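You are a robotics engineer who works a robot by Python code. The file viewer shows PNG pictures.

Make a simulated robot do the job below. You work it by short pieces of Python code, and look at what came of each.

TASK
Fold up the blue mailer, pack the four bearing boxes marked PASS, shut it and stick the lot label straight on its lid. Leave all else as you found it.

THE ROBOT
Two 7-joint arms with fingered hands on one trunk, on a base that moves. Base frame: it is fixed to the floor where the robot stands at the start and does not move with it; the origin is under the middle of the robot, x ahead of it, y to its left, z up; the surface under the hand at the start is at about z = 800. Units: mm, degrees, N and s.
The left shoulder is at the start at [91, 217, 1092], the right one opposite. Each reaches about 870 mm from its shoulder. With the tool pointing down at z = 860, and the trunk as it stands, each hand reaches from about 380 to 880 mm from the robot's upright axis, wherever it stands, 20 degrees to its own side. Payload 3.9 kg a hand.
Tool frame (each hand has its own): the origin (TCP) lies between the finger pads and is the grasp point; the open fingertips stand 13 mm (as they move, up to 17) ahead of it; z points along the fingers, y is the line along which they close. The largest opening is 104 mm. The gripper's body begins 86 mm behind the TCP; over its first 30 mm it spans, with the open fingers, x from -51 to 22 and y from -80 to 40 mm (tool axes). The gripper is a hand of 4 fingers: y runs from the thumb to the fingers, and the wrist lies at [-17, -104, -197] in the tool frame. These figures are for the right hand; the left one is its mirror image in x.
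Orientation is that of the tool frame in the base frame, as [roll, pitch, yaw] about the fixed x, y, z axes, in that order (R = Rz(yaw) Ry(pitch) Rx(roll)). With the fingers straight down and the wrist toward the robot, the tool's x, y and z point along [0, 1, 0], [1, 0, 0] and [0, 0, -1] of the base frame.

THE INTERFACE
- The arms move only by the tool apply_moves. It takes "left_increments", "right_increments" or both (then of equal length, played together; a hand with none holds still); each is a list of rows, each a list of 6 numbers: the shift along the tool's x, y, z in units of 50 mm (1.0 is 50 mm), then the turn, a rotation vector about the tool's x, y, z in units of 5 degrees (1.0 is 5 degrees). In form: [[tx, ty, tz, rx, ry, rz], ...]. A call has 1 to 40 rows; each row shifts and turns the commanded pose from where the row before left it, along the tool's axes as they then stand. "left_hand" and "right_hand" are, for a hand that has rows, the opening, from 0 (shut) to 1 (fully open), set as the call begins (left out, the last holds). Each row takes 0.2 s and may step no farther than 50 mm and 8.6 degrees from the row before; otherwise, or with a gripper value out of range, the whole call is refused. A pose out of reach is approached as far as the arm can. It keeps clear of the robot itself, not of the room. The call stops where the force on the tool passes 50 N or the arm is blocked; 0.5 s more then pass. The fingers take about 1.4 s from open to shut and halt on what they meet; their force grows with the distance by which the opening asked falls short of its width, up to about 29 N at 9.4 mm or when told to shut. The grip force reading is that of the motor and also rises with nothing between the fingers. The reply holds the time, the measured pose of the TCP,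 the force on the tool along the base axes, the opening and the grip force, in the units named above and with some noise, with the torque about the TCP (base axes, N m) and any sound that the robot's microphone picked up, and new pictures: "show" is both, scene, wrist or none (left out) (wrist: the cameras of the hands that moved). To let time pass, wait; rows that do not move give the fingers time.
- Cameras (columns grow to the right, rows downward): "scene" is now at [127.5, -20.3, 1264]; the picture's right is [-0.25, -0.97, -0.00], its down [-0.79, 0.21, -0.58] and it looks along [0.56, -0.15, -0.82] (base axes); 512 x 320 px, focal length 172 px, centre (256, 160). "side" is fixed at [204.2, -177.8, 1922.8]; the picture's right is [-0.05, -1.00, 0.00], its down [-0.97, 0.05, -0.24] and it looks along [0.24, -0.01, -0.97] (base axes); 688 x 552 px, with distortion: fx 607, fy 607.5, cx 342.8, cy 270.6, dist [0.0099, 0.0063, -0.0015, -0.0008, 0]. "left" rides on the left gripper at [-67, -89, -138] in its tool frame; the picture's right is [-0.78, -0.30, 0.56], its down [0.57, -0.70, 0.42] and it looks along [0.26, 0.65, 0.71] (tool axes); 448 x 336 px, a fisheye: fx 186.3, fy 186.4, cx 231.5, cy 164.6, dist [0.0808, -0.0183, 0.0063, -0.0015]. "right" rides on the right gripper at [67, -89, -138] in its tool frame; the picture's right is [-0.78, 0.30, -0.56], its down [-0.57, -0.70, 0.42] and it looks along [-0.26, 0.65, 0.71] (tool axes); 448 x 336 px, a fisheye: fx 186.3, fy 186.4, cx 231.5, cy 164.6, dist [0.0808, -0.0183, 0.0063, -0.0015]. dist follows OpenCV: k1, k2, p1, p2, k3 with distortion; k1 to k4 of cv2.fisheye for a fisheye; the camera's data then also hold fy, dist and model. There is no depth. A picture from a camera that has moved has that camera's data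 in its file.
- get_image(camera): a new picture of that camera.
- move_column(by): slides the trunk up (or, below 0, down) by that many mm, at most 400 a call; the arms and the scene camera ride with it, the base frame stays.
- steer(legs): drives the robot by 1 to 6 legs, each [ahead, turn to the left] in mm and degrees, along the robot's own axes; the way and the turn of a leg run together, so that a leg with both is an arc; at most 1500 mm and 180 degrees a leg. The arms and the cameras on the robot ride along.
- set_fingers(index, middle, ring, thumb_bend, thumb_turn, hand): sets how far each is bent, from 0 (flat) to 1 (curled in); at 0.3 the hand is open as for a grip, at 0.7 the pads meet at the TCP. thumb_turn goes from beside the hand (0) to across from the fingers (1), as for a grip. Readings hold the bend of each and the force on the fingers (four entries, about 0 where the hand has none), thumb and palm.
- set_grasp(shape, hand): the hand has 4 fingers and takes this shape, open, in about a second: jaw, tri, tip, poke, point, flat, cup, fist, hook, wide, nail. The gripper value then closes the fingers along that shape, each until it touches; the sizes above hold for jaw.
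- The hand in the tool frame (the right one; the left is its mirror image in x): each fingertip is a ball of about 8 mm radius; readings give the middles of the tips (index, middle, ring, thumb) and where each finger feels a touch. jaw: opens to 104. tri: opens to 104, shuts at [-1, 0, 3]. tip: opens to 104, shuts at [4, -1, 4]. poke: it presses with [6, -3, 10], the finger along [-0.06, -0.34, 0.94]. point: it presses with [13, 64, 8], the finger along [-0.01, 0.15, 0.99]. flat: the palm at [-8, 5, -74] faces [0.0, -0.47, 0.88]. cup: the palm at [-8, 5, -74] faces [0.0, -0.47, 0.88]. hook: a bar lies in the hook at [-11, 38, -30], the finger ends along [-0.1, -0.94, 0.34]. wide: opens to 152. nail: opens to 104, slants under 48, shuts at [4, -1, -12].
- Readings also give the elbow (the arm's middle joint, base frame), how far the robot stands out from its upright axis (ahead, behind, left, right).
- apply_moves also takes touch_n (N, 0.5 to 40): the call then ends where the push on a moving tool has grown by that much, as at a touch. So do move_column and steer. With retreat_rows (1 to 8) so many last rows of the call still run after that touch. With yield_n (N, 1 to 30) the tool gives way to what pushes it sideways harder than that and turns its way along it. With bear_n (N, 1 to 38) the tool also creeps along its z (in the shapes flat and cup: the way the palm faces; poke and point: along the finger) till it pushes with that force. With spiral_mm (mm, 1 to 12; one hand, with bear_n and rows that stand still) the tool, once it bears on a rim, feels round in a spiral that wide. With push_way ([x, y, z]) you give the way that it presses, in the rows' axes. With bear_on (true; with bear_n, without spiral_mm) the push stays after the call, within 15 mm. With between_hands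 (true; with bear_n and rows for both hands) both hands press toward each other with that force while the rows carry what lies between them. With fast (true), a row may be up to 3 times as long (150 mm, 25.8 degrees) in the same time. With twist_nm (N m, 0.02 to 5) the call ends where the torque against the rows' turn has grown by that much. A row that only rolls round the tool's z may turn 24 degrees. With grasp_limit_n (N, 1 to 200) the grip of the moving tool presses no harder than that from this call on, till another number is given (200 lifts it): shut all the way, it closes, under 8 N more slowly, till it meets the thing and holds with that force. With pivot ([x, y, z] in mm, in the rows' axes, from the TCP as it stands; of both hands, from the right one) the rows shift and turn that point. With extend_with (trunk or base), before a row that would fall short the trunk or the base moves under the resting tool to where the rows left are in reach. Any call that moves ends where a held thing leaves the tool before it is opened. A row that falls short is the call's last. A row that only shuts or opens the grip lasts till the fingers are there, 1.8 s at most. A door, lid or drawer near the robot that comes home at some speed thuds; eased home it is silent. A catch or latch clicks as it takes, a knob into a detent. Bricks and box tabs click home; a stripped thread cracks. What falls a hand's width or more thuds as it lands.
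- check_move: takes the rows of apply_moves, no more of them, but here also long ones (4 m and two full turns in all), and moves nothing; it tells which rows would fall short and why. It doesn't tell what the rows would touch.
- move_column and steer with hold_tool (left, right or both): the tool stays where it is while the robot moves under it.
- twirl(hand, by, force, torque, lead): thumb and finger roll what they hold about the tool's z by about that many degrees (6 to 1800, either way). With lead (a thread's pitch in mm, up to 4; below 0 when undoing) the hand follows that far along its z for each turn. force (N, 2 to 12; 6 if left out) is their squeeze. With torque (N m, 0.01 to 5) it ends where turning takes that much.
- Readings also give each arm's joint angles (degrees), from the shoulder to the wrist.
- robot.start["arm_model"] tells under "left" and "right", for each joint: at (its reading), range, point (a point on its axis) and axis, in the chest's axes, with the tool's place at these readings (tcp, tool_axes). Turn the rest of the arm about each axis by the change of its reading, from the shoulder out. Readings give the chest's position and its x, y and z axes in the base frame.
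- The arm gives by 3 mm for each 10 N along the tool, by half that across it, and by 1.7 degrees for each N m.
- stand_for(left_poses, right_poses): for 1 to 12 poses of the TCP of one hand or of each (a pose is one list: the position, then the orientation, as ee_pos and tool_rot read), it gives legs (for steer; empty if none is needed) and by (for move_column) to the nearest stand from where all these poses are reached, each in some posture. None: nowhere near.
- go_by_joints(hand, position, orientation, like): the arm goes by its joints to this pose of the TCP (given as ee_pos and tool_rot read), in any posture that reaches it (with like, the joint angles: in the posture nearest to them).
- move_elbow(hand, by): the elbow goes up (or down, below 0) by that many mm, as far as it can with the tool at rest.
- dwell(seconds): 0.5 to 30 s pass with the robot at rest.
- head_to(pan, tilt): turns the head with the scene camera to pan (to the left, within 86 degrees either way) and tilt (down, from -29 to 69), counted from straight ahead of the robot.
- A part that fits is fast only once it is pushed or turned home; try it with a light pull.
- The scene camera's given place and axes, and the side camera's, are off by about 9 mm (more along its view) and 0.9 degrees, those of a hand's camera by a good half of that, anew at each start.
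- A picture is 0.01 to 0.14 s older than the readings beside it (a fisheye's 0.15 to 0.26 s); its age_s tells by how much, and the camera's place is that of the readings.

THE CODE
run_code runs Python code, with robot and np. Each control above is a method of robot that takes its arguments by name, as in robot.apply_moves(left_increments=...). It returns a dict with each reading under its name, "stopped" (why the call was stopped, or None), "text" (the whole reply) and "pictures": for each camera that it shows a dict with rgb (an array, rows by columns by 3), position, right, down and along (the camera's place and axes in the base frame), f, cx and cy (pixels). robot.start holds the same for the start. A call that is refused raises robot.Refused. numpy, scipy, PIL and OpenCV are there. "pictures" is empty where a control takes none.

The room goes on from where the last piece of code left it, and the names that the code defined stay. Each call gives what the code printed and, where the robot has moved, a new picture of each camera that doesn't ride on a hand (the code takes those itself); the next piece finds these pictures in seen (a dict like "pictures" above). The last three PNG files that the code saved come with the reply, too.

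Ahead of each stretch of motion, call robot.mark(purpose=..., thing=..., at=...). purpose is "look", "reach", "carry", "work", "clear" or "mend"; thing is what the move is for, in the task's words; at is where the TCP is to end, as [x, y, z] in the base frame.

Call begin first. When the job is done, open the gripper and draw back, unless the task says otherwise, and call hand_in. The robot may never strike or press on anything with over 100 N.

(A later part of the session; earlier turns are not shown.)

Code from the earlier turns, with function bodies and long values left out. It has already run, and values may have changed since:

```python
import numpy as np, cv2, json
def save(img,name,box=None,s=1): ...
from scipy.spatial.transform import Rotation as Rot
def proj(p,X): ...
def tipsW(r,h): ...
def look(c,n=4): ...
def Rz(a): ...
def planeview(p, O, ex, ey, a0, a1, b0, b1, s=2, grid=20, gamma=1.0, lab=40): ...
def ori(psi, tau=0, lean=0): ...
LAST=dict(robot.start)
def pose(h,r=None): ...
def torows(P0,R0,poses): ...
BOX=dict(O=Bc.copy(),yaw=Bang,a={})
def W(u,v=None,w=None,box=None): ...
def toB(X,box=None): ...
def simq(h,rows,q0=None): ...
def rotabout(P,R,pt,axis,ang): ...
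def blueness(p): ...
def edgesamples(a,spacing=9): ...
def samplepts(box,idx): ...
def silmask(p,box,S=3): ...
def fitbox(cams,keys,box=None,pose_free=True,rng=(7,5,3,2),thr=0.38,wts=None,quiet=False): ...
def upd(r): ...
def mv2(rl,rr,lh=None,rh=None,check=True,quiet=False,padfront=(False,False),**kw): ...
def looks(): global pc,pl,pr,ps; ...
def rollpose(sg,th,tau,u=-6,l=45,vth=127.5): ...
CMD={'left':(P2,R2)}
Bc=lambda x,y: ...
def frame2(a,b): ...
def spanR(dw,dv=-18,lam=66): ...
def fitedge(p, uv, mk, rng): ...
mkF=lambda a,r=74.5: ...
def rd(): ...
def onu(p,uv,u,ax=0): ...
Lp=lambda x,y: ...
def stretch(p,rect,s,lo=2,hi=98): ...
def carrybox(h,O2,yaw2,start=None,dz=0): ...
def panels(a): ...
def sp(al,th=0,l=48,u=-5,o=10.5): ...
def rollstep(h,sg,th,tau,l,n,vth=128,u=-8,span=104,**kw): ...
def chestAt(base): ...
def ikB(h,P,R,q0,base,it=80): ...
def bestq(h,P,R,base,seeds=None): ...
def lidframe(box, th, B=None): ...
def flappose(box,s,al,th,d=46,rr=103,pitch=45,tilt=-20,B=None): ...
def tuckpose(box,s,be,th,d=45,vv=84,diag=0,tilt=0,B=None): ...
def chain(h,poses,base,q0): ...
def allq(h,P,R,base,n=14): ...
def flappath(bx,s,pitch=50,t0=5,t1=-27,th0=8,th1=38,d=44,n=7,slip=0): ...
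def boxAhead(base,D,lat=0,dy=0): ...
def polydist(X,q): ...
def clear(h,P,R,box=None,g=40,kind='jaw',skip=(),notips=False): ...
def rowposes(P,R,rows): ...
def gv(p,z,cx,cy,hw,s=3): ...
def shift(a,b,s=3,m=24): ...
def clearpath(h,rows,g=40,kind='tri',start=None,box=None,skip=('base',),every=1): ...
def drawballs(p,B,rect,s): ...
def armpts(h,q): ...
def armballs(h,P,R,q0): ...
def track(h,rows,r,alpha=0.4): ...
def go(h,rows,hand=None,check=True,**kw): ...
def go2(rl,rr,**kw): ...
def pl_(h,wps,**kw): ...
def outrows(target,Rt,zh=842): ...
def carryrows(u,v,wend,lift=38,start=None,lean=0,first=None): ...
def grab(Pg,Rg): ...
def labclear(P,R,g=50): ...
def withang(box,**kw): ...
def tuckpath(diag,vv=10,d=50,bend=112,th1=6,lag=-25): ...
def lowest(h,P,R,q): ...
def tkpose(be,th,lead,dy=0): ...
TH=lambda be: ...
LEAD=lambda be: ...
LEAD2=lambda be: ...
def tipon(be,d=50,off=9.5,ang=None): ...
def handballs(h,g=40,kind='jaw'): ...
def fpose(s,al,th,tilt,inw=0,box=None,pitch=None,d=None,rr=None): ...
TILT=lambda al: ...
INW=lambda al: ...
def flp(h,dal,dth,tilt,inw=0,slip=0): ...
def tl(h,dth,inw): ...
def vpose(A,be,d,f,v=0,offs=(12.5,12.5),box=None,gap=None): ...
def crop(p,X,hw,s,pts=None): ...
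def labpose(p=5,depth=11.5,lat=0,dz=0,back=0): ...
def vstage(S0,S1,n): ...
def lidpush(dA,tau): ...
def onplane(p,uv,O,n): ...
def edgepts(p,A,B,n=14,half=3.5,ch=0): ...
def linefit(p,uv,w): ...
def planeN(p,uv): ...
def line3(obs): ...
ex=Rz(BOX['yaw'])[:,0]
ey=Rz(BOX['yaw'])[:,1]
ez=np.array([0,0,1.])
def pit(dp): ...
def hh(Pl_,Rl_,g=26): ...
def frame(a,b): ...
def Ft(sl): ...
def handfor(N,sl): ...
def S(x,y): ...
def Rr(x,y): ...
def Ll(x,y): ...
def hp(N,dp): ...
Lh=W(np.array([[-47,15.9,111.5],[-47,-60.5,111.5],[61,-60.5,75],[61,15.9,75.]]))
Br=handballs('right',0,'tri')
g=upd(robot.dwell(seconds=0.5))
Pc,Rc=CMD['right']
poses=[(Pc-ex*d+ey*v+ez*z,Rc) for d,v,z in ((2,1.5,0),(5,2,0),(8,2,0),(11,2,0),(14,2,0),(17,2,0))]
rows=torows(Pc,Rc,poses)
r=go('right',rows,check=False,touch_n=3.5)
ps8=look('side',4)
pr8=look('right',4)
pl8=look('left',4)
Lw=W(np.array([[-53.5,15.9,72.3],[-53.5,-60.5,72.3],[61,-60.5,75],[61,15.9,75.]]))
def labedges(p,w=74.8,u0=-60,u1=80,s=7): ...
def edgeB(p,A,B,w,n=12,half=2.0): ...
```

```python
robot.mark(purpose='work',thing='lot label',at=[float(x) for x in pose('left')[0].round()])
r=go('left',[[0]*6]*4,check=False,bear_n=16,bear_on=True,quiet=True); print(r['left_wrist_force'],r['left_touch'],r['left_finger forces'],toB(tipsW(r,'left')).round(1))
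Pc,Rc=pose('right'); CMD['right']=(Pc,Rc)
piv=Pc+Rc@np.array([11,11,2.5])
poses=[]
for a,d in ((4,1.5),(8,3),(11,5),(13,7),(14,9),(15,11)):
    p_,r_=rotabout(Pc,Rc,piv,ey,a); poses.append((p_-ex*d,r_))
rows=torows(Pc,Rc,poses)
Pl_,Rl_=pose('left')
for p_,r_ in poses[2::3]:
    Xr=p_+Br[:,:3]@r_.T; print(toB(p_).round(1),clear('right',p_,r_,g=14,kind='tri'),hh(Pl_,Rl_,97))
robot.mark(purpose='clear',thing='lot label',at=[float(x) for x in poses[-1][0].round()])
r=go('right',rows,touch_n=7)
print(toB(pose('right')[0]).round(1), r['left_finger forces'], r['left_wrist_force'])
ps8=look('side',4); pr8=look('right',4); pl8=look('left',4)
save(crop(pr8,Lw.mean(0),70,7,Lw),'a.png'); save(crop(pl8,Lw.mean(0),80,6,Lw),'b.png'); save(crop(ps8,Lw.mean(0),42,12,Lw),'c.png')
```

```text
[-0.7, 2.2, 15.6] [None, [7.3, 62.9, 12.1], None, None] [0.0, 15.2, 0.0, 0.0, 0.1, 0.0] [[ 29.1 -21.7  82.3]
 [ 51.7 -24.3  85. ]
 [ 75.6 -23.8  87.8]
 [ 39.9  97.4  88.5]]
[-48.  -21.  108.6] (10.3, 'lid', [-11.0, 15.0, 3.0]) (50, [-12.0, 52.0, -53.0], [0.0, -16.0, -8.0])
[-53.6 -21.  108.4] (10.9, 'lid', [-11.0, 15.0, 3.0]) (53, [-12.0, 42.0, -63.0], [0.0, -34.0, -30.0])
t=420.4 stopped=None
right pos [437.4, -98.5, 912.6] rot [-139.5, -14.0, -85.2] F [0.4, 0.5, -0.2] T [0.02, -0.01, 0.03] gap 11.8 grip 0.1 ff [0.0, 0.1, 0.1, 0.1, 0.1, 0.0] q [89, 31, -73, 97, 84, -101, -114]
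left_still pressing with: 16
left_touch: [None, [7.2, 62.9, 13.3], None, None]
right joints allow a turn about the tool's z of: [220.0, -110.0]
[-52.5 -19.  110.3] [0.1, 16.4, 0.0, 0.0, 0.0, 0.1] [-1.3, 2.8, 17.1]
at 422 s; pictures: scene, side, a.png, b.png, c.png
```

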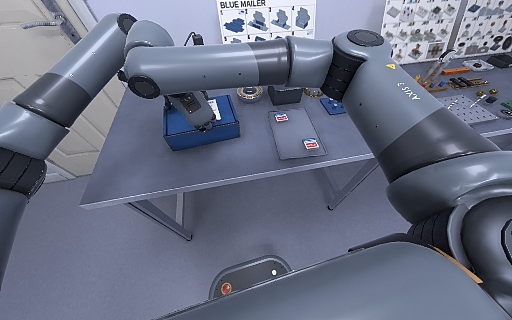

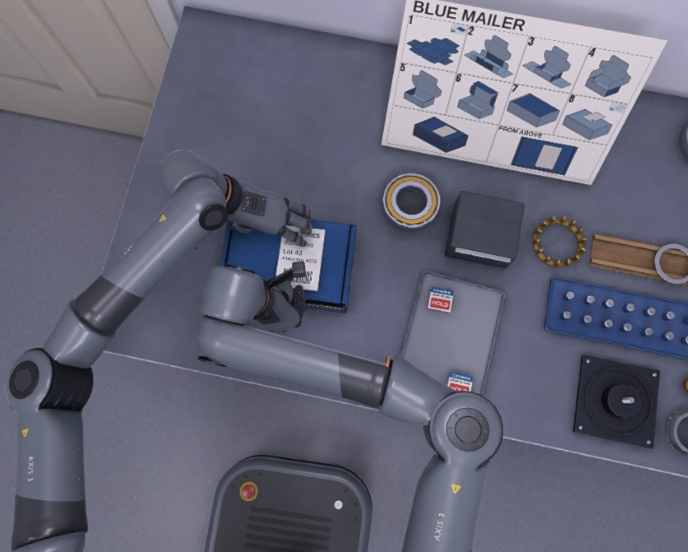

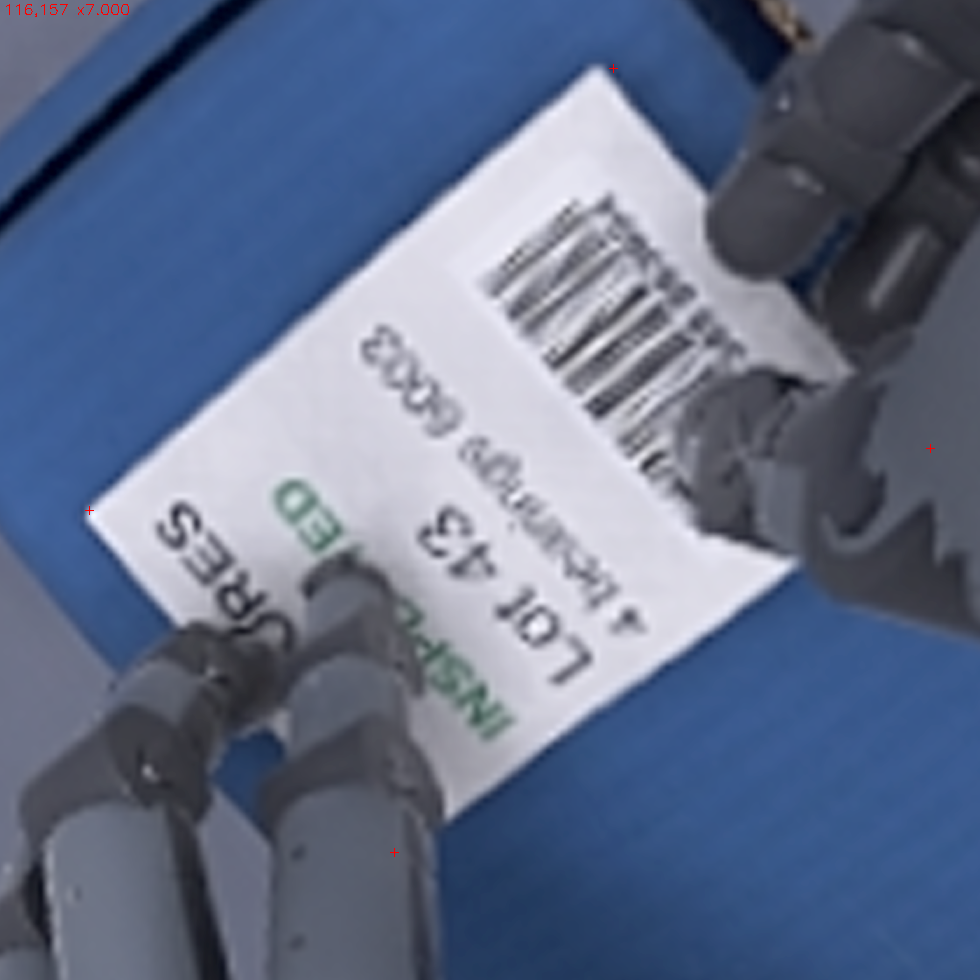

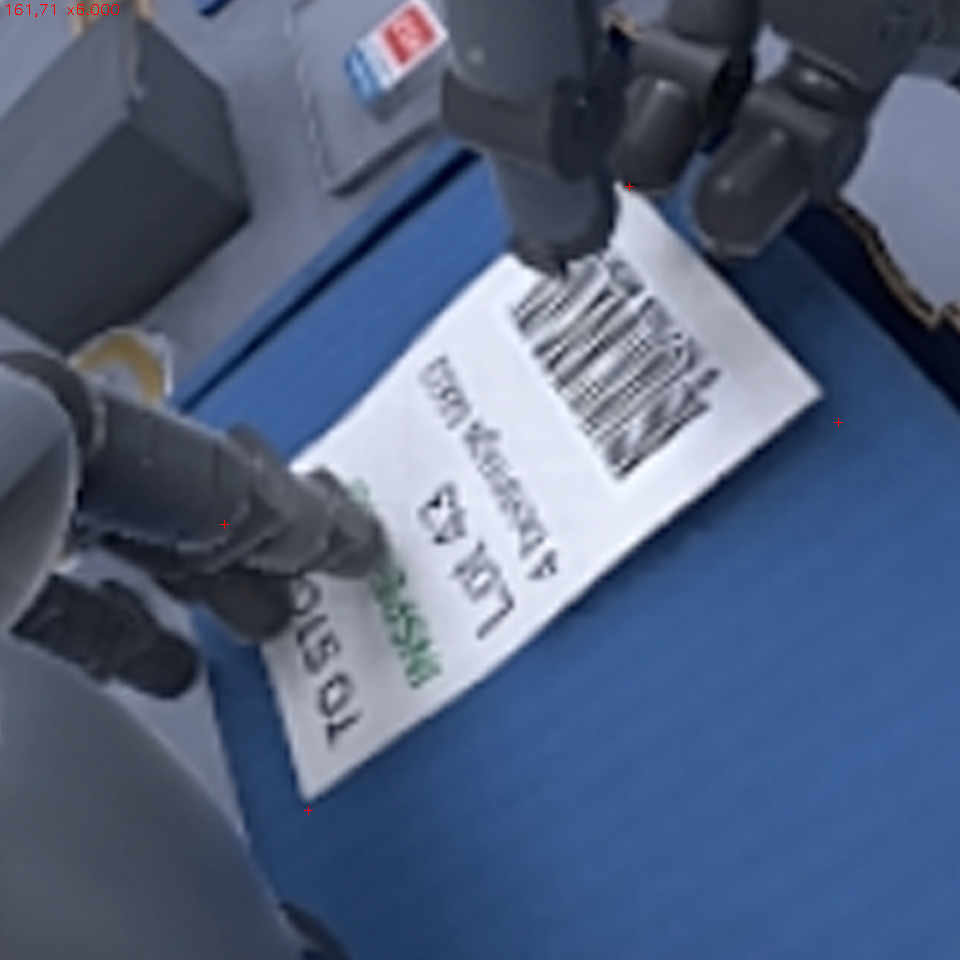

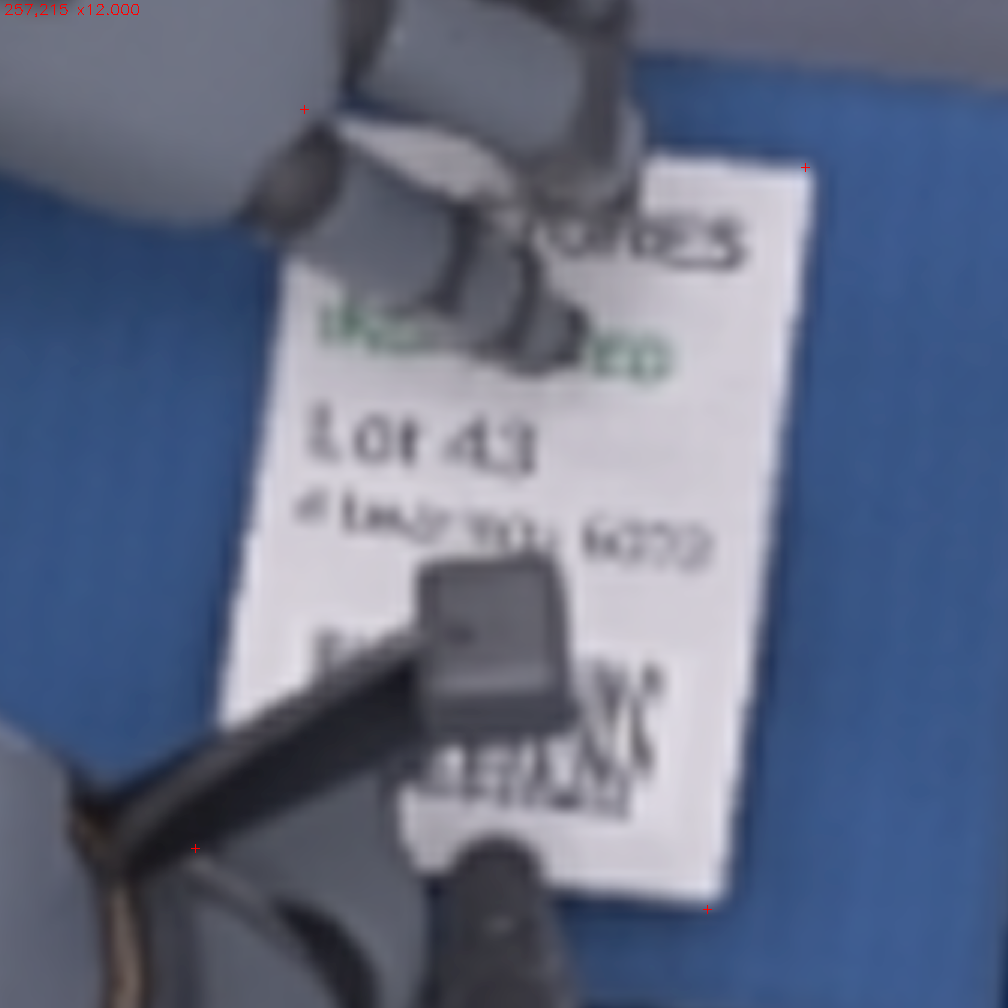

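```python
CMD['right']=pose('right'); Pc,Rc=CMD['right']
Rrest=ori(BOX['yaw']+180,-(90-38))
Prest=W(-85,-215,190)
wps=[(Pc-ex*22+ez*30,Rc),(Prest,Rrest)]
rows=pl_('right',wps,step=32,blend=20)
print(Prest.round(),len(rows),simq('right',rows))
for p_,r_ in rowposes(Pc,Rc,rows):
    Xr=p_+Br[:,:3]@r_.T; print(toB(p_).round(),clear('right',p_,r_,g=40,kind='tri')[:2],hh(Pl_,Rl_,97)[0])
print(robot.check_move(right_increments=rows)['text'][:100])
```

```text
[ 372. -286.  992.] 10 ([(28, 0), (28, 0), (29, 0), (30, 0), (28, 0), (24, 0), (20, 0), (18, 0), (16, 0), (16, 0)], array([  96.,   81.,  -77.,  128.,   97.,  -81., -113.]))
[-58. -19. 118.] (12.0, 'F') 57
[-70. -22. 135.] (31.1, 'F') 69
[-76. -47. 147.] (43.7, 'F') 79
[-77. -74. 154.] (50.3, 'F') 91
[ -79. -102.  161.] (57.0, 'F') 108
[ -80. -129.  168.] (64.5, 'F') 128
[ -82. -157.  175.] (76.7, 'oR') 149
[ -83. -185.  182.] (94.7, 'oR') 171
[ -84. -205.  188.] (110.5, 'oR') 189
[ -85. -215.  190.] (118.4, 'oR') 197
every row is in reach
right fingertips at the last pose, as now bent (base frame): [[365.0, -294.0,
at 424 s; pictures: scene, side
```

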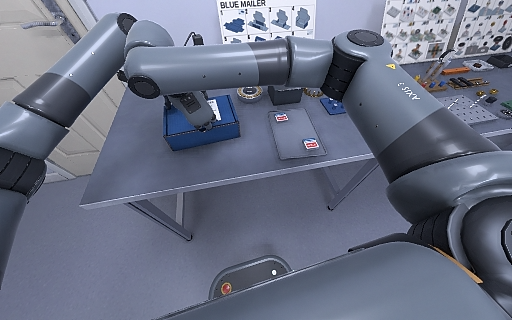

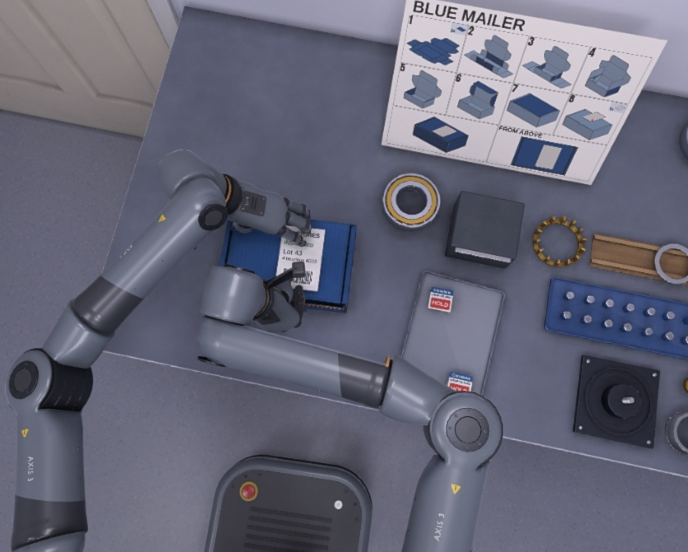

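```python
robot.mark(purpose='clear',thing='lot label',at=[float(x) for x in Prest.round()])
r=go('right',rows,0.8)
print(r['left_finger forces'], r['left_wrist_force'], r.get('left_touch'))
ps8=look('side',4); pl8=look('left',4)
save(crop(pl8,Lw.mean(0),80,6,Lw),'b.png'); save(planeview(ps8,W(0,0,74),ex,ey,-100,100,-130,130,s=4.5,grid=20,lab=20),'c.png')
save(planeview(pl8,W(0,15,0),ez,ex,60,120,-70,70,s=8,grid=10,lab=20),'a.png')
print('near',edgeB(ps8,(-52,14),(-52,-60),74),'right',edgeB(ps8,(-50,-61.5),(58,-61.5),75,20),'left',edgeB(ps8,(-50,15),(25,15),75,16))
```

```text
t=427.2 stopped=None
right pos [372.4, -287.2, 993.0] rot [-128.0, -0.3, -99.9] F [-0.4, 0.2, 0.0] T [-0.01, -0.04, 0.02] gap 84.6 grip 0.1 ff [0.0, 0.1, 0.0, 0.0, 0.1, 0.1] q [80, 78, -59, 128, 92, -89, -112]
left_still pressing with: 16
left_touch: [None, [7.4, 62.6, 11.9], None, None]
right joints allow a turn about the tool's z of: [90.0, -110.0]
[0.0, 16.3, 0.0, 0.0, 0.0, 0.0] [-0.9, 2.7, 15.8] [None, [7.4, 62.6, 11.9], None, None]
near (array([-54. , -23.1,  74. ]), np.float64(0.71), np.float64(0.22)) right (array([  3.5, -62.2,  75. ]), np.float64(0.65), np.float64(0.18)) left (array([-12.7,  14.3,  75. ]), np.float64(0.34), np.float64(0.17))
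at 428 s; pictures: scene, side, b.png, c.png, a.png
```

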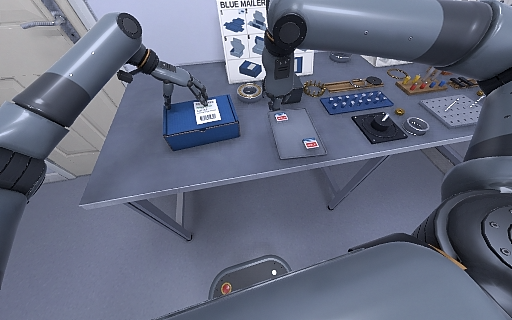

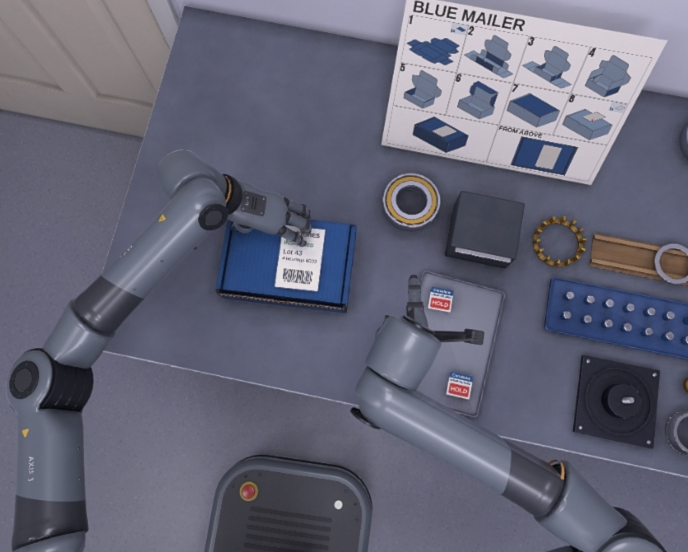

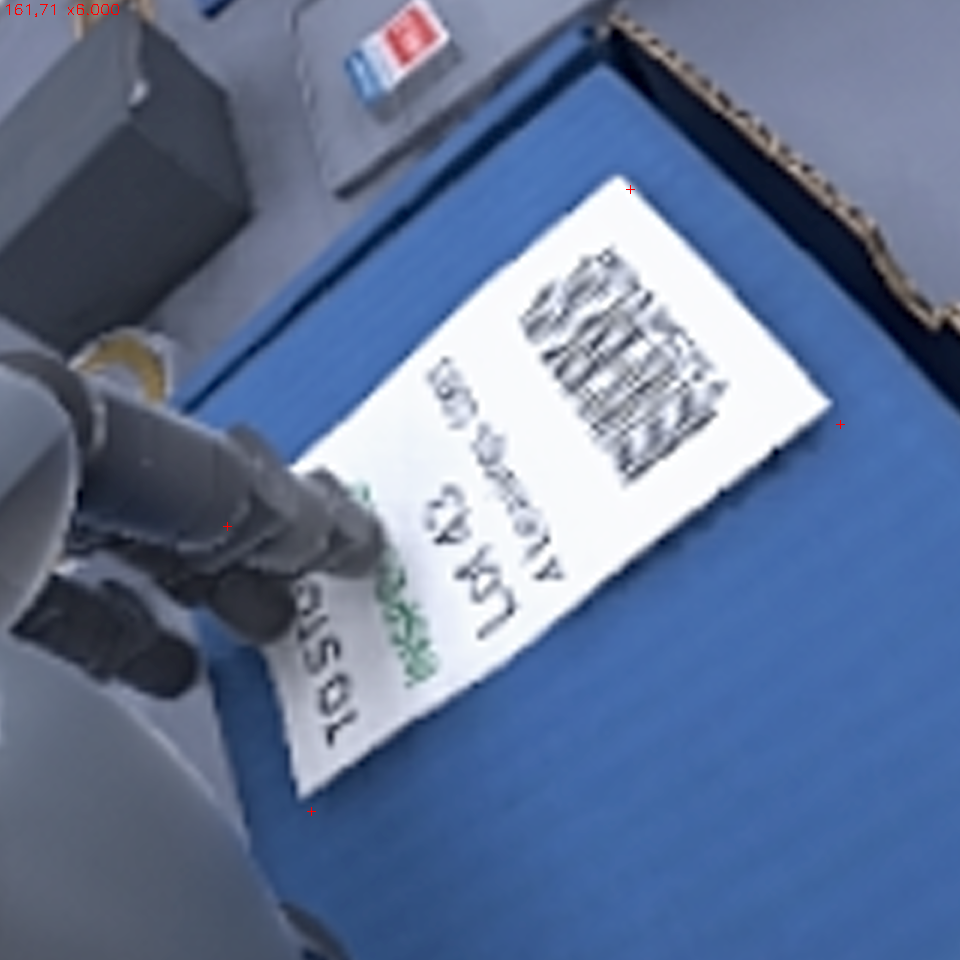

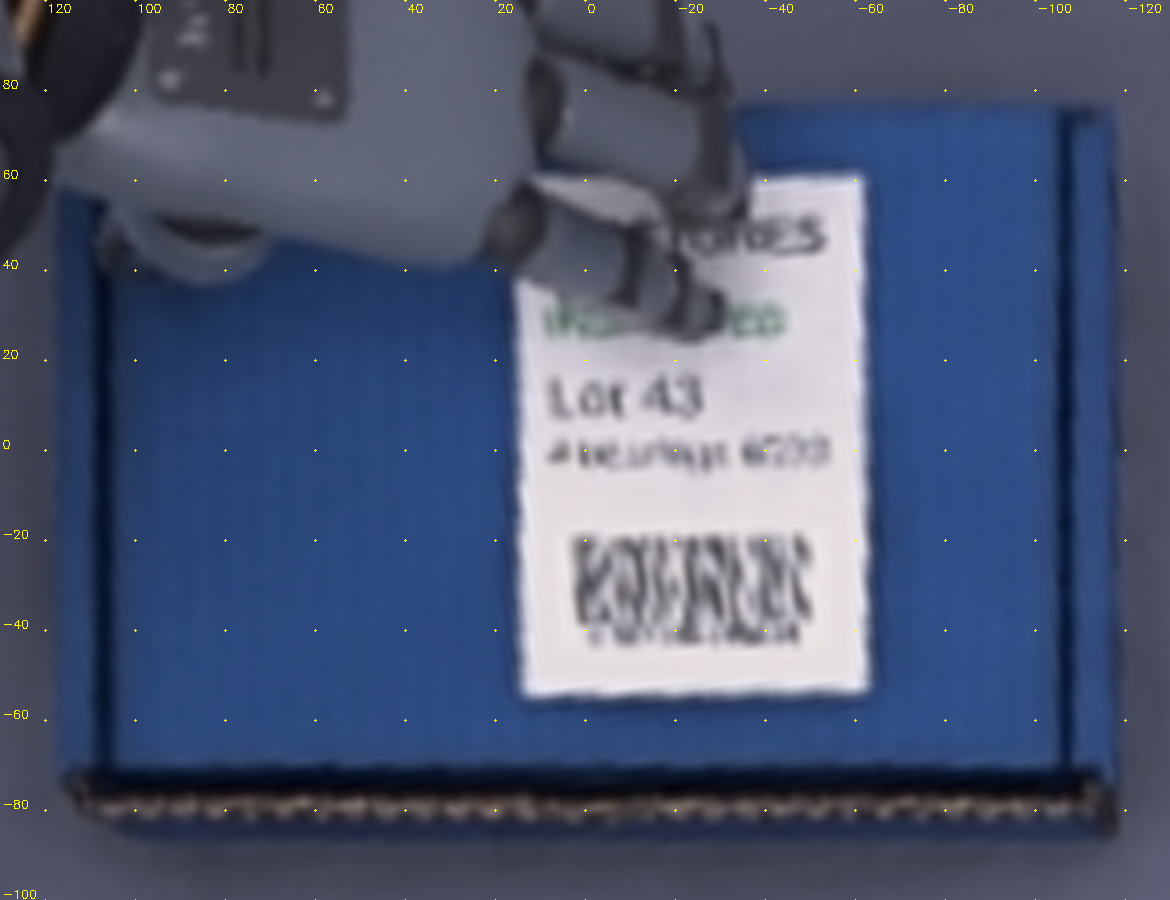

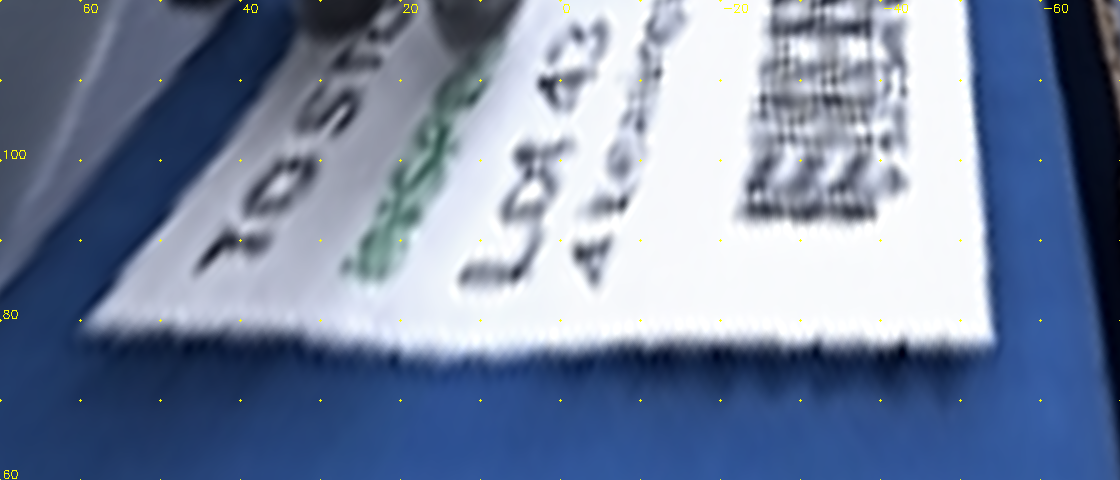

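```python
CT=np.array([7.3,62.8,12.4])
def contact(): 
    P,R=pose('left'); return toB(P+R@CT)
def lidw(u): return 72.3+(u+26)*(75-72.3)/104
def rubrows(pts,R1=None,step=9,blend=6):
    P,R=pose('left'); CMD['left']=(P,R); c=contact(); R1=R if R1 is None else R1
    wps=[(W(u,v,c[2]+lidw(u)-lidw(c[0]))-R1@CT,R1) for u,v in pts]
    return pl_('left',wps,step=step,astep=1.5,blend=blend,ease=False)
def where():
    p=look('side',2)
    a=edgeB(p,(-54,10),(-54,-58),73,half=2.5); b=edgeB(p,(-50,-62),(58,-62),74,16,2.5)
    uv=proj(p,W(np.array([[70,-104.8,74],[-65,-104.8,72.]]))); c=linefit(p,edgepts(p,uv[0]+[-0.5,0],uv[1]+[-0.5,0],20,1.2,2),73)
    uv=proj(p,W(np.array([[77,-45,75],[77,-100,75.]]))); d=linefit(p,edgepts(p,uv[0],uv[1],10,2.5),75)
    print('label near u %.1f (%.1f°) right v %.1f (%.1f°) | lid right v %.1f (%.1f°) hinge u %.1f'%(a[0][0],a[1],b[0][1],b[1],c[0][1],c[1],d[0][0]))
    return a[0][0],b[0][1],c[0][1],d[0][0],p
print(contact().round(1)); w0=where()
P,R=pose('left'); Rw=R@Rot.from_euler('x',2.5,degrees=True).as_matrix()
print('thumb rise',(Rw@(np.array([0,-60,1])-CT))[2]-(R@(np.array([0,-60,1])-CT))[2])
rows=rubrows([(34,-25)],Rw,step=6)
robot.mark(purpose='work',thing='lot label',at=[float(x) for x in (W(-44,-24,72)-Rw@CT).round()])
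r=go('left',rows,check=False,bear_n=11,bear_on=True)
print(contact().round(1)); w1=where()
pl8=look('left',3); save(crop(pl8,Lw.mean(0),80,6,Lw),'b.png')
```

```text
[ 49.3 -27.2  74.7]
label near u -53.8 (0.6°) right v -62.2 (0.7°) | lid right v -104.8 (0.1°) hinge u 77.4
thumb rise 5.324128990678121
t=431.5 stopped=None
left pos [526.7, -58.9, 892.9] rot [-176.3, -3.6, -9.2] F [3.0, -0.8, 11.6] T [-0.74, -0.04, 0.17] gap 97.0 grip 0.1 ff [0.1, 11.2, 0.0, 0.0, 0.0, 0.0] q [69, 41, -47, 76, 95, -79, -45]
left_still pressing with: 11
left_touch: [None, [7.5, 64.3, 11.9], None, None]
left joints allow a turn about the tool's z of: [40.0, -200.0]
[ 37.8 -26.4  74.7]
label near u -54.7 (0.9°) right v -62.2 (0.7°) | lid right v -104.7 (0.1°) hinge u 76.3
at 432 s; pictures: scene, side, b.png
```

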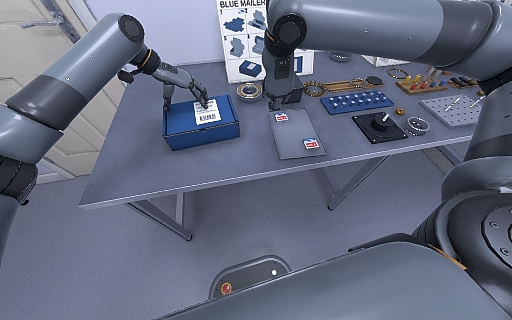

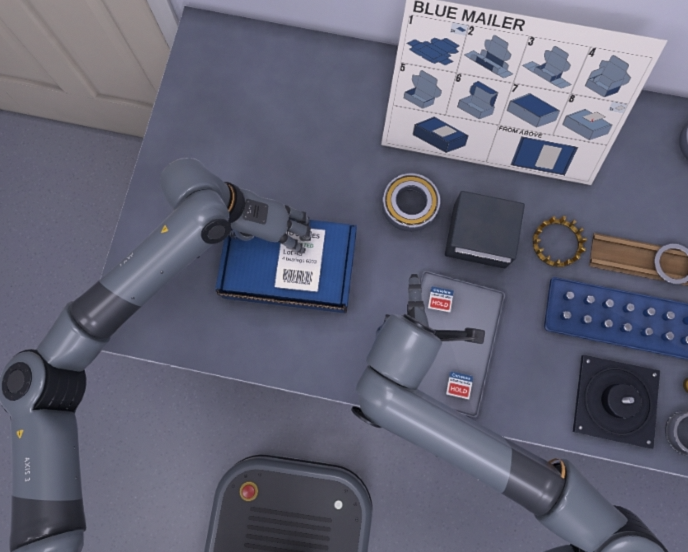

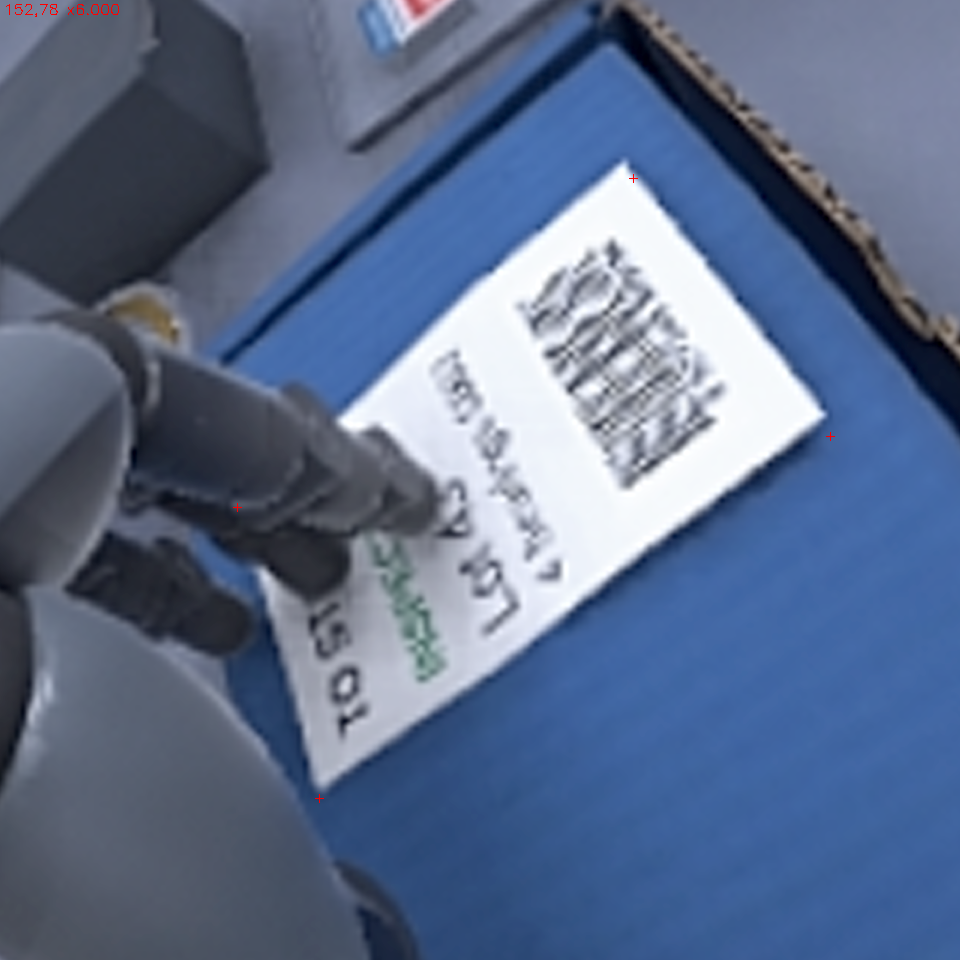

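```python
rows=rubrows([(8,-24)],Rw,step=8)
r=go('left',rows,check=False,bear_n=11,bear_on=True)
print(contact().round(1)); w2=where()
if abs((w2[0]-w2[3])-(w0[0]-w0[3]))<1.5 and abs(w2[3]-w0[3])<4 and r['stopped'] is None:
    rows=rubrows([(-45,-24)],Rw,step=9)
    r=go('left',rows,check=False,bear_n=11,bear_on=True)
    print(contact().round(1)); w2=where()
print(toB(tipsW(r,'left')).round(1))
pl8=look('left',3); save(crop(pl8,Lw.mean(0),100,5,Lw),'b.png'); save(planeview(w2[4],W(0,0,74),ex,ey,-100,100,-130,130,s=4.5,grid=20,lab=20),'c.png')
```

```text
t=435.5 stopped=None
left pos [498.7, -51.4, 892.4] rot [-176.2, -3.4, -10.1] F [3.3, -0.5, 10.9] T [-0.64, -0.07, 0.24] gap 95.9 grip 0.1 ff [0.0, 10.7, 0.0, 0.0, 0.0, 0.0] q [66, 45, -46, 86, 95, -79, -42]
left_still pressing with: 11
left_touch: [None, [7.3, 59.0, 12.8], None, None]
left joints allow a turn about the tool's z of: [70.0, -210.0]
[  7.9 -23.9  74. ]
label near u -57.0 (0.6°) right v -62.2 (1.0°) | lid right v -104.7 (0.1°) hinge u 74.9
t=437.6 stopped=None
left pos [445.7, -41.2, 889.6] rot [-176.2, -3.4, -10.2] F [1.9, -2.1, 10.0] T [-0.65, 0.01, 0.15] gap 96.8 grip 0.0 ff [0.1, 10.3, 0.0, 0.1, 0.0, 0.0] q [59, 51, -44, 102, 95, -77, -34]
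left_still pressing with: 11
left_touch: [None, [7.5, 63.7, 10.9], None, None]
left joints allow a turn about the tool's z of: [140.0, -190.0]
[-46.2 -23.   71.2]
label near u -54.3 (-7.8°) right v -62.3 (0.9°) | lid right v -104.7 (0.0°) hinge u 74.8
[[-65.7 -18.2  79.1]
 [-42.5 -22.2  80.4]
 [-19.2 -20.7  84.4]
 [-54.  100.   90.7]]
at 438 s; pictures: scene, side, b.png, c.png
```

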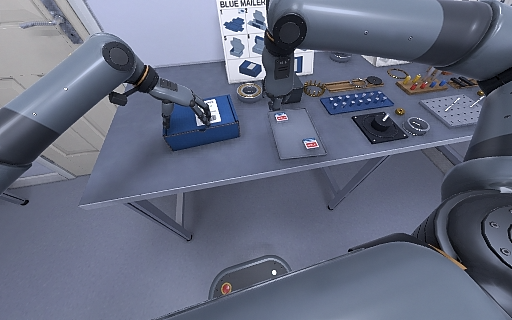

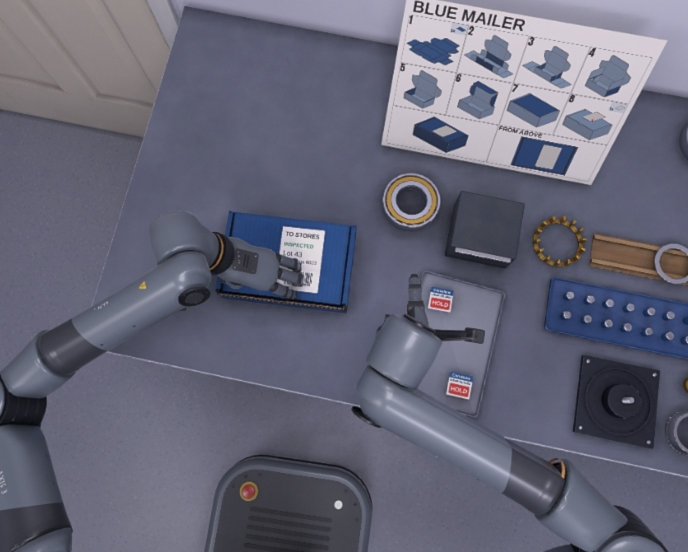

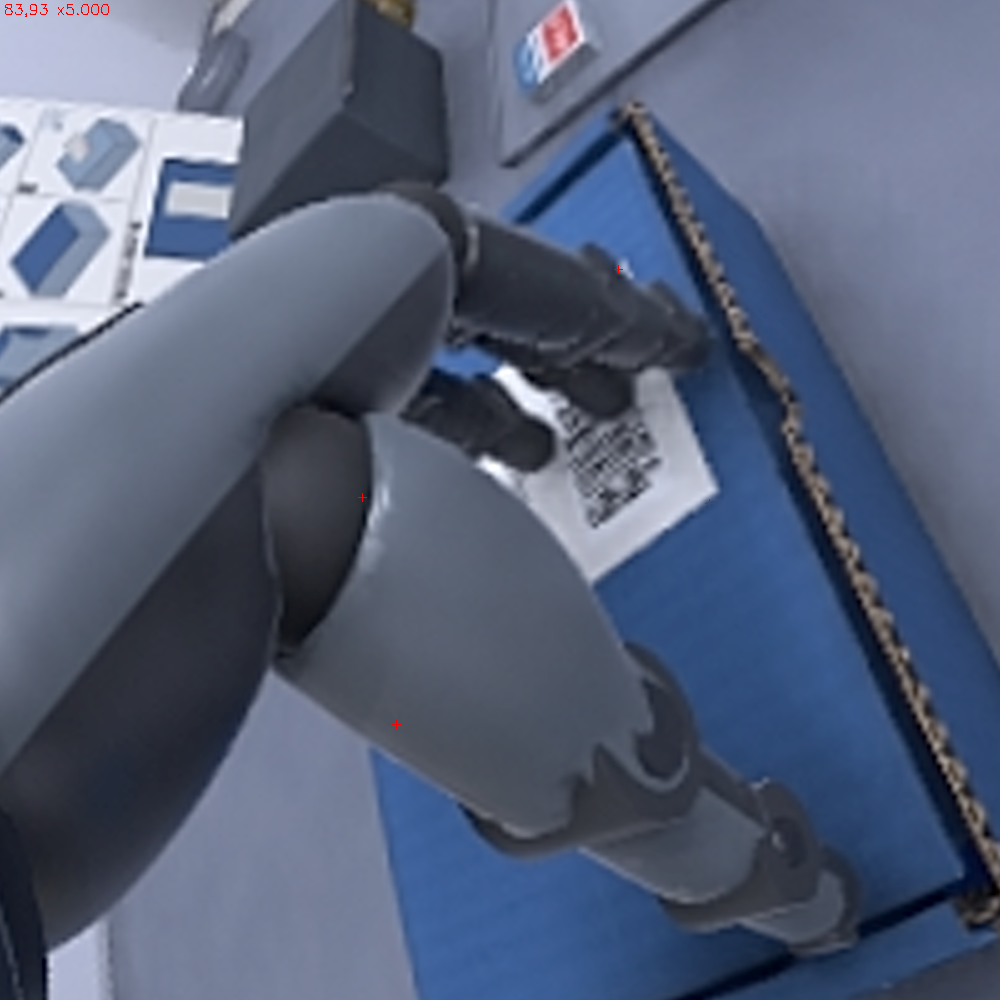

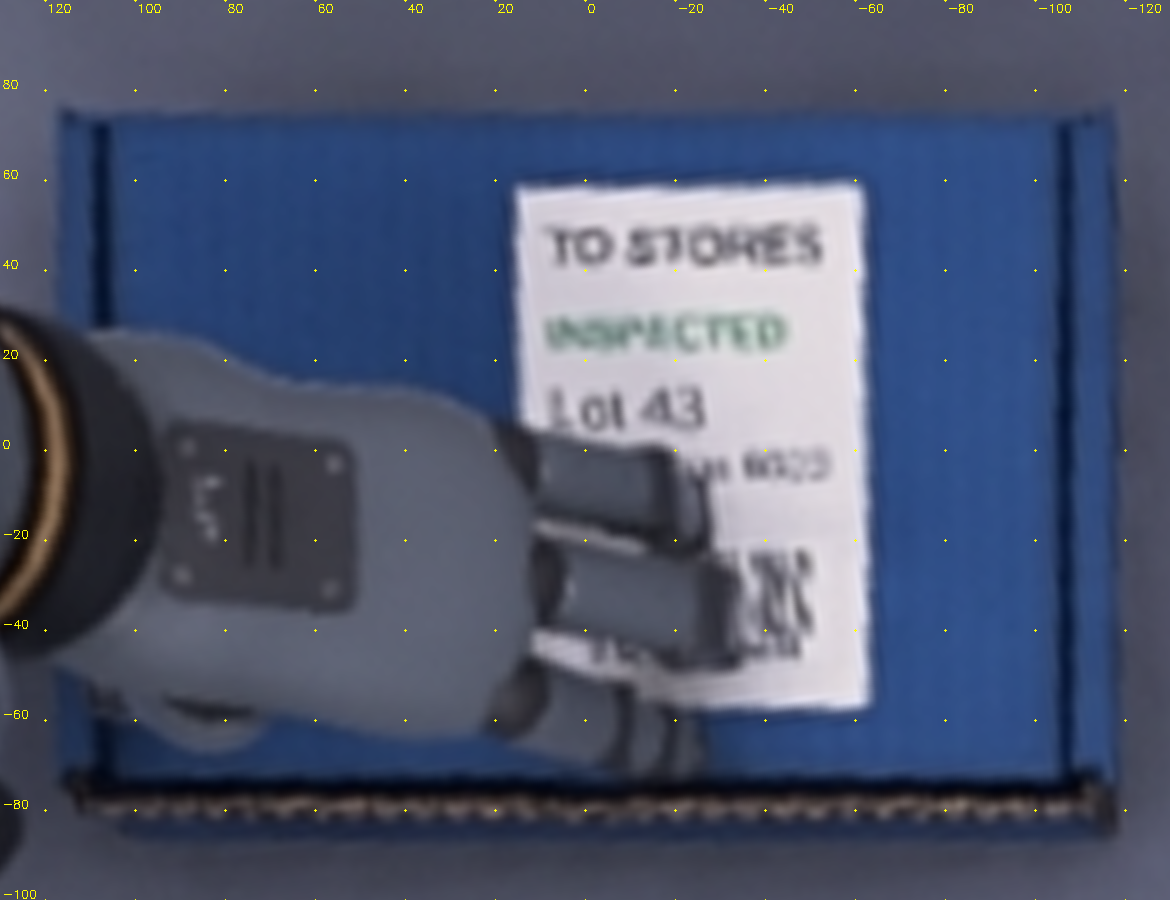

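```python
def lidw(u): return float(np.interp(u,[-60,-46,8,50,70],[70.8,71.4,73.6,74.7,75]))
pts=[(-47,-54),(8,-54),(54,-54),(54,7),(8,7),(-47,7),(-47,-14)]
rows=rubrows(pts,Rw,step=10,blend=7)
print(len(rows))
Pe=rowposes(*CMD['left'],rows)[-1][0]
robot.mark(purpose='work',thing='lot label',at=[float(x) for x in Pe.round()])
r=go('left',rows,check=True,bear_n=11,bear_on=True)
print(contact().round(1)); w2=where()
print(toB(tipsW(r,'left')).round(1))
pl8=look('left',3); save(crop(pl8,Lw.mean(0),100,5,Lw),'b.png'); save(planeview(w2[4],W(0,0,74),ex,ey,-100,100,-130,130,s=4.5,grid=20,lab=20),'c.png')
```

```text
31
t=445.1 stopped=None
left pos [446.7, -28.3, 891.3] rot [-176.5, -3.8, -9.7] F [1.7, 5.4, 14.7] T [-0.63, -0.02, 0.11] gap 92.4 grip 0.1 ff [0.1, 13.8, 0.1, 0.1, 0.0, 0.0] q [57, 51, -40, 103, 94, -78, -35]
left_still pressing with: 11
left_touch: [None, [7.2, 53.6, 13.1], None, None]
left joints allow a turn about the tool's z of: [150.0, -190.0]
[-46.8 -10.1  73.3]
label near u -53.6 (-1.0°) right v -61.9 (-0.5°) | lid right v -104.2 (0.2°) hinge u 77.1
[[-6.680e+01 -6.800e+00  8.270e+01]
 [-4.350e+01  1.000e-01  8.170e+01]
 [-1.990e+01 -7.500e+00  8.670e+01]
 [-5.610e+01  1.117e+02  9.140e+01]]
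at 446 s; pictures: scene, side, b.png, c.png
```

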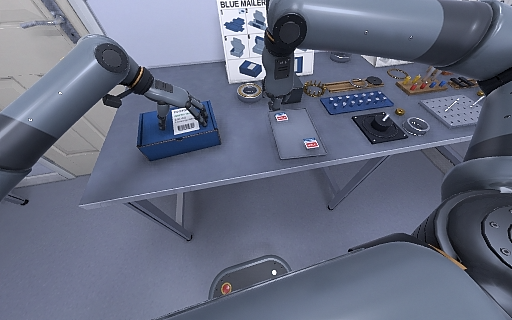

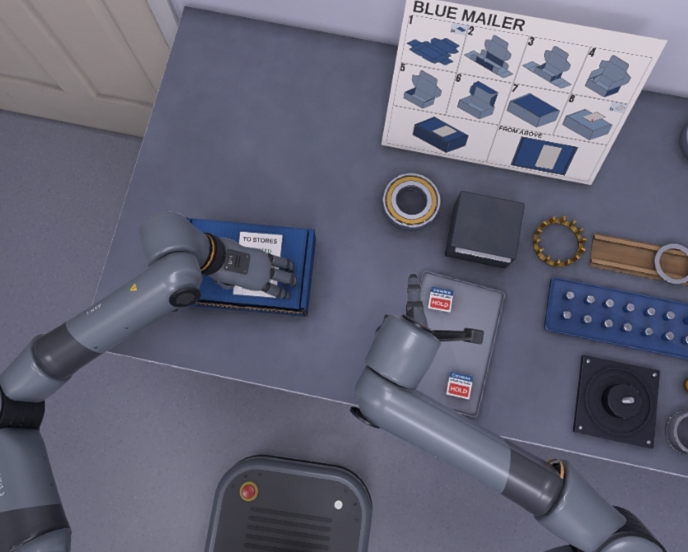

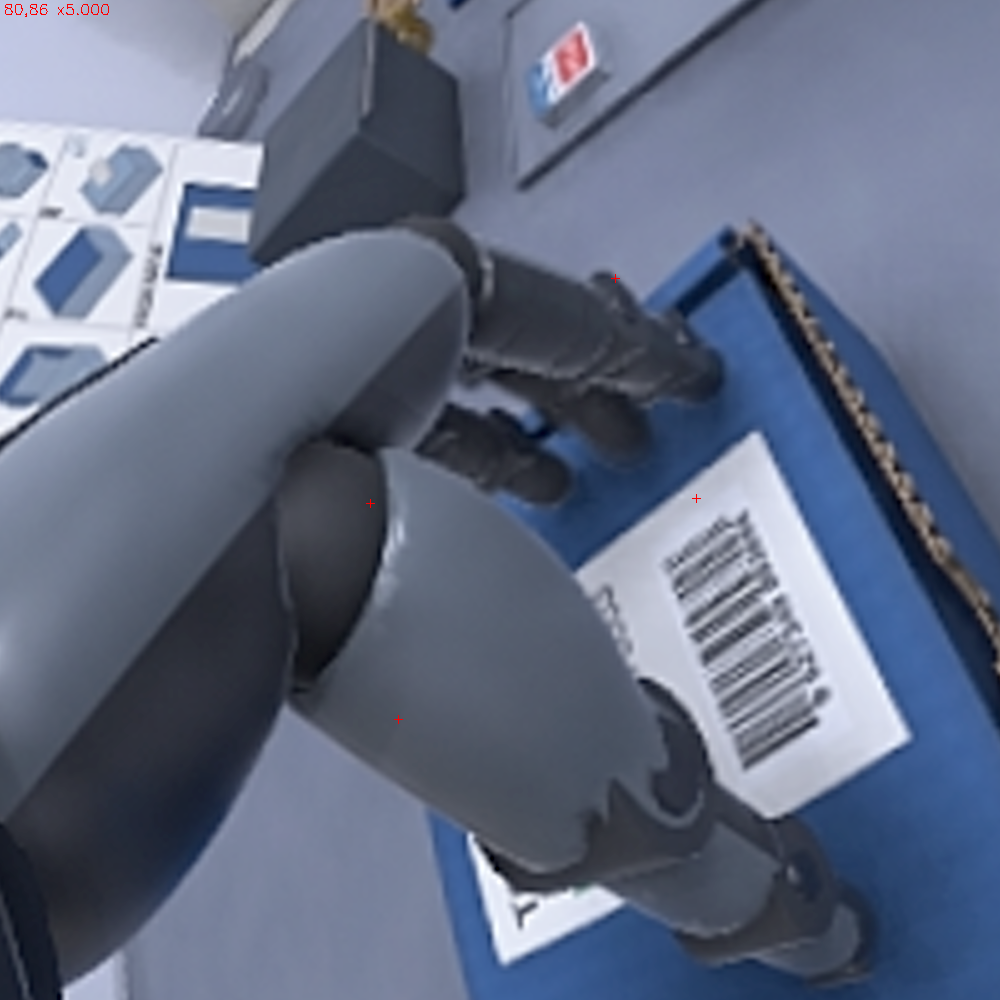

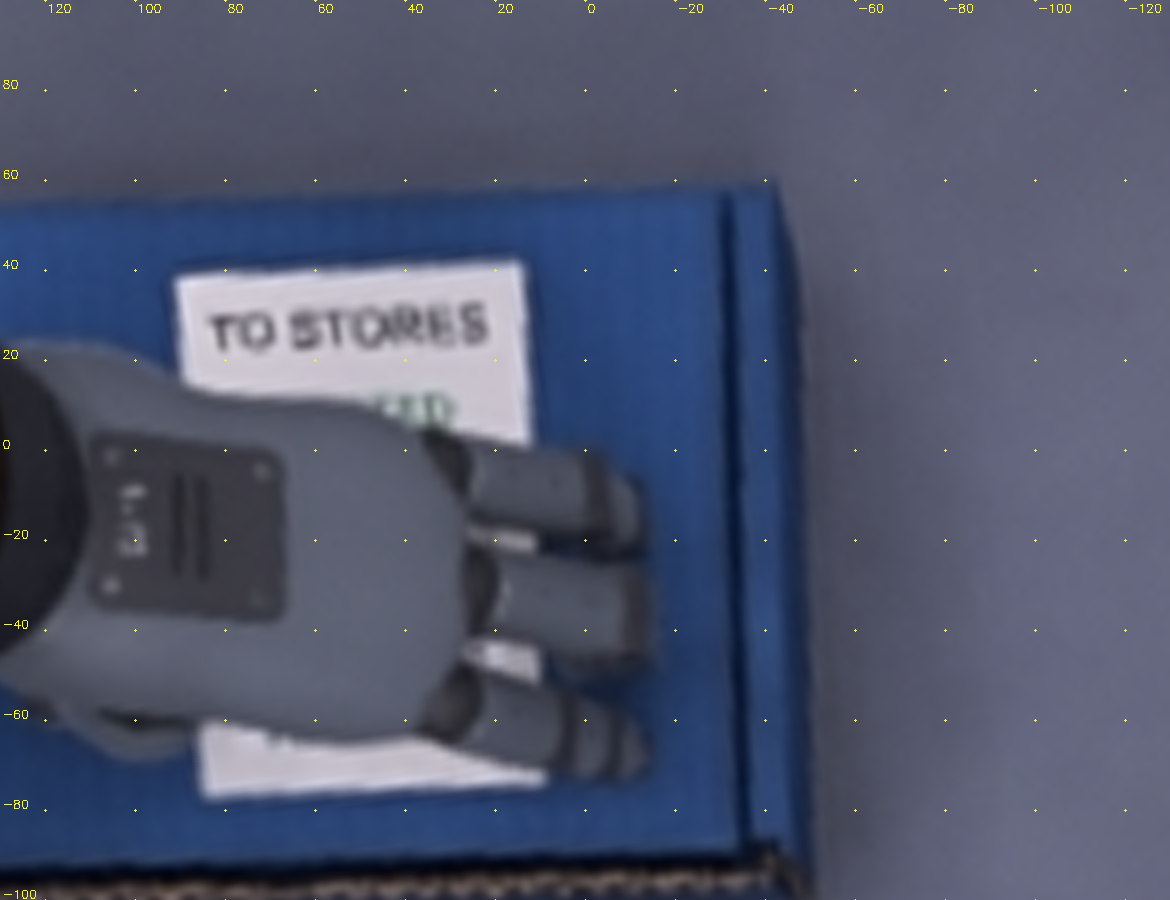

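```python
import copy
BOXold=copy.deepcopy(BOX)
BOX['O']=W(-18.8,73.1,0); BOX['yaw']=BOX['yaw']+1.5
Bz=Rz(BOX['yaw']); ex=Bz[:,0]; ey=Bz[:,1]
print(BOX['O'].round(1),BOX['yaw'])
ps8=look('side',6)
save(planeview(ps8,W(0,0,74),ex,ey,-100,100,-130,130,s=4.5,grid=20,lab=20),'c.png')
print('far',edgeB(ps8,(59,12),(59,-60),75,half=2.5),'near',edgeB(ps8,(-57,12),(-57,-45),72,half=2))
uv=proj(ps8,W(np.array([[70,-104.8,74],[-65,-104.8,72.]]))); print('lid right',linefit(ps8,edgepts(ps8,uv[0]+[-0.5,0],uv[1]+[-0.5,0],20,1.2,2),73))
uv=proj(ps8,W(np.array([[75,60,75],[75,-100,75.]]))); print('hinge',linefit(ps8,edgepts(ps8,uv[0],uv[1],20,2.5),75))
print(toB(tipsW(LAST,'left')).round(1), LAST['left_fingertips'])
pc=look('scene',4); save(crop(pc,W(0,0,40),60,9,Lw[:0]),'a.png')
```

```text
[486.4 -13.6 802.3] -8.388259953214428
far (array([ 58.1, -24.1,  75. ]), np.float64(0.82), np.float64(0.18)) near (array([-56.9, -16.5,  72. ]), np.float64(0.72), np.float64(0.14))
lid right (array([   1.7, -104.5,   73. ]), np.float64(0.19), np.float64(0.3))
hinge (array([ 74.8, -20.1,  75. ]), np.float64(-0.23), np.float64(0.36))
[[-50.  -78.7  82.7]
 [-26.6 -72.3  81.7]
 [ -3.2 -80.6  86.7]
 [-36.3  39.6  91.4]] [[-12.0, 58.8, 1.9], [11.2, 52.1, 4.9], [35.0, 59.6, 1.0], [-0.4, -60.0, 1.2]]
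at 450 s; pictures: c.png, a.png
```

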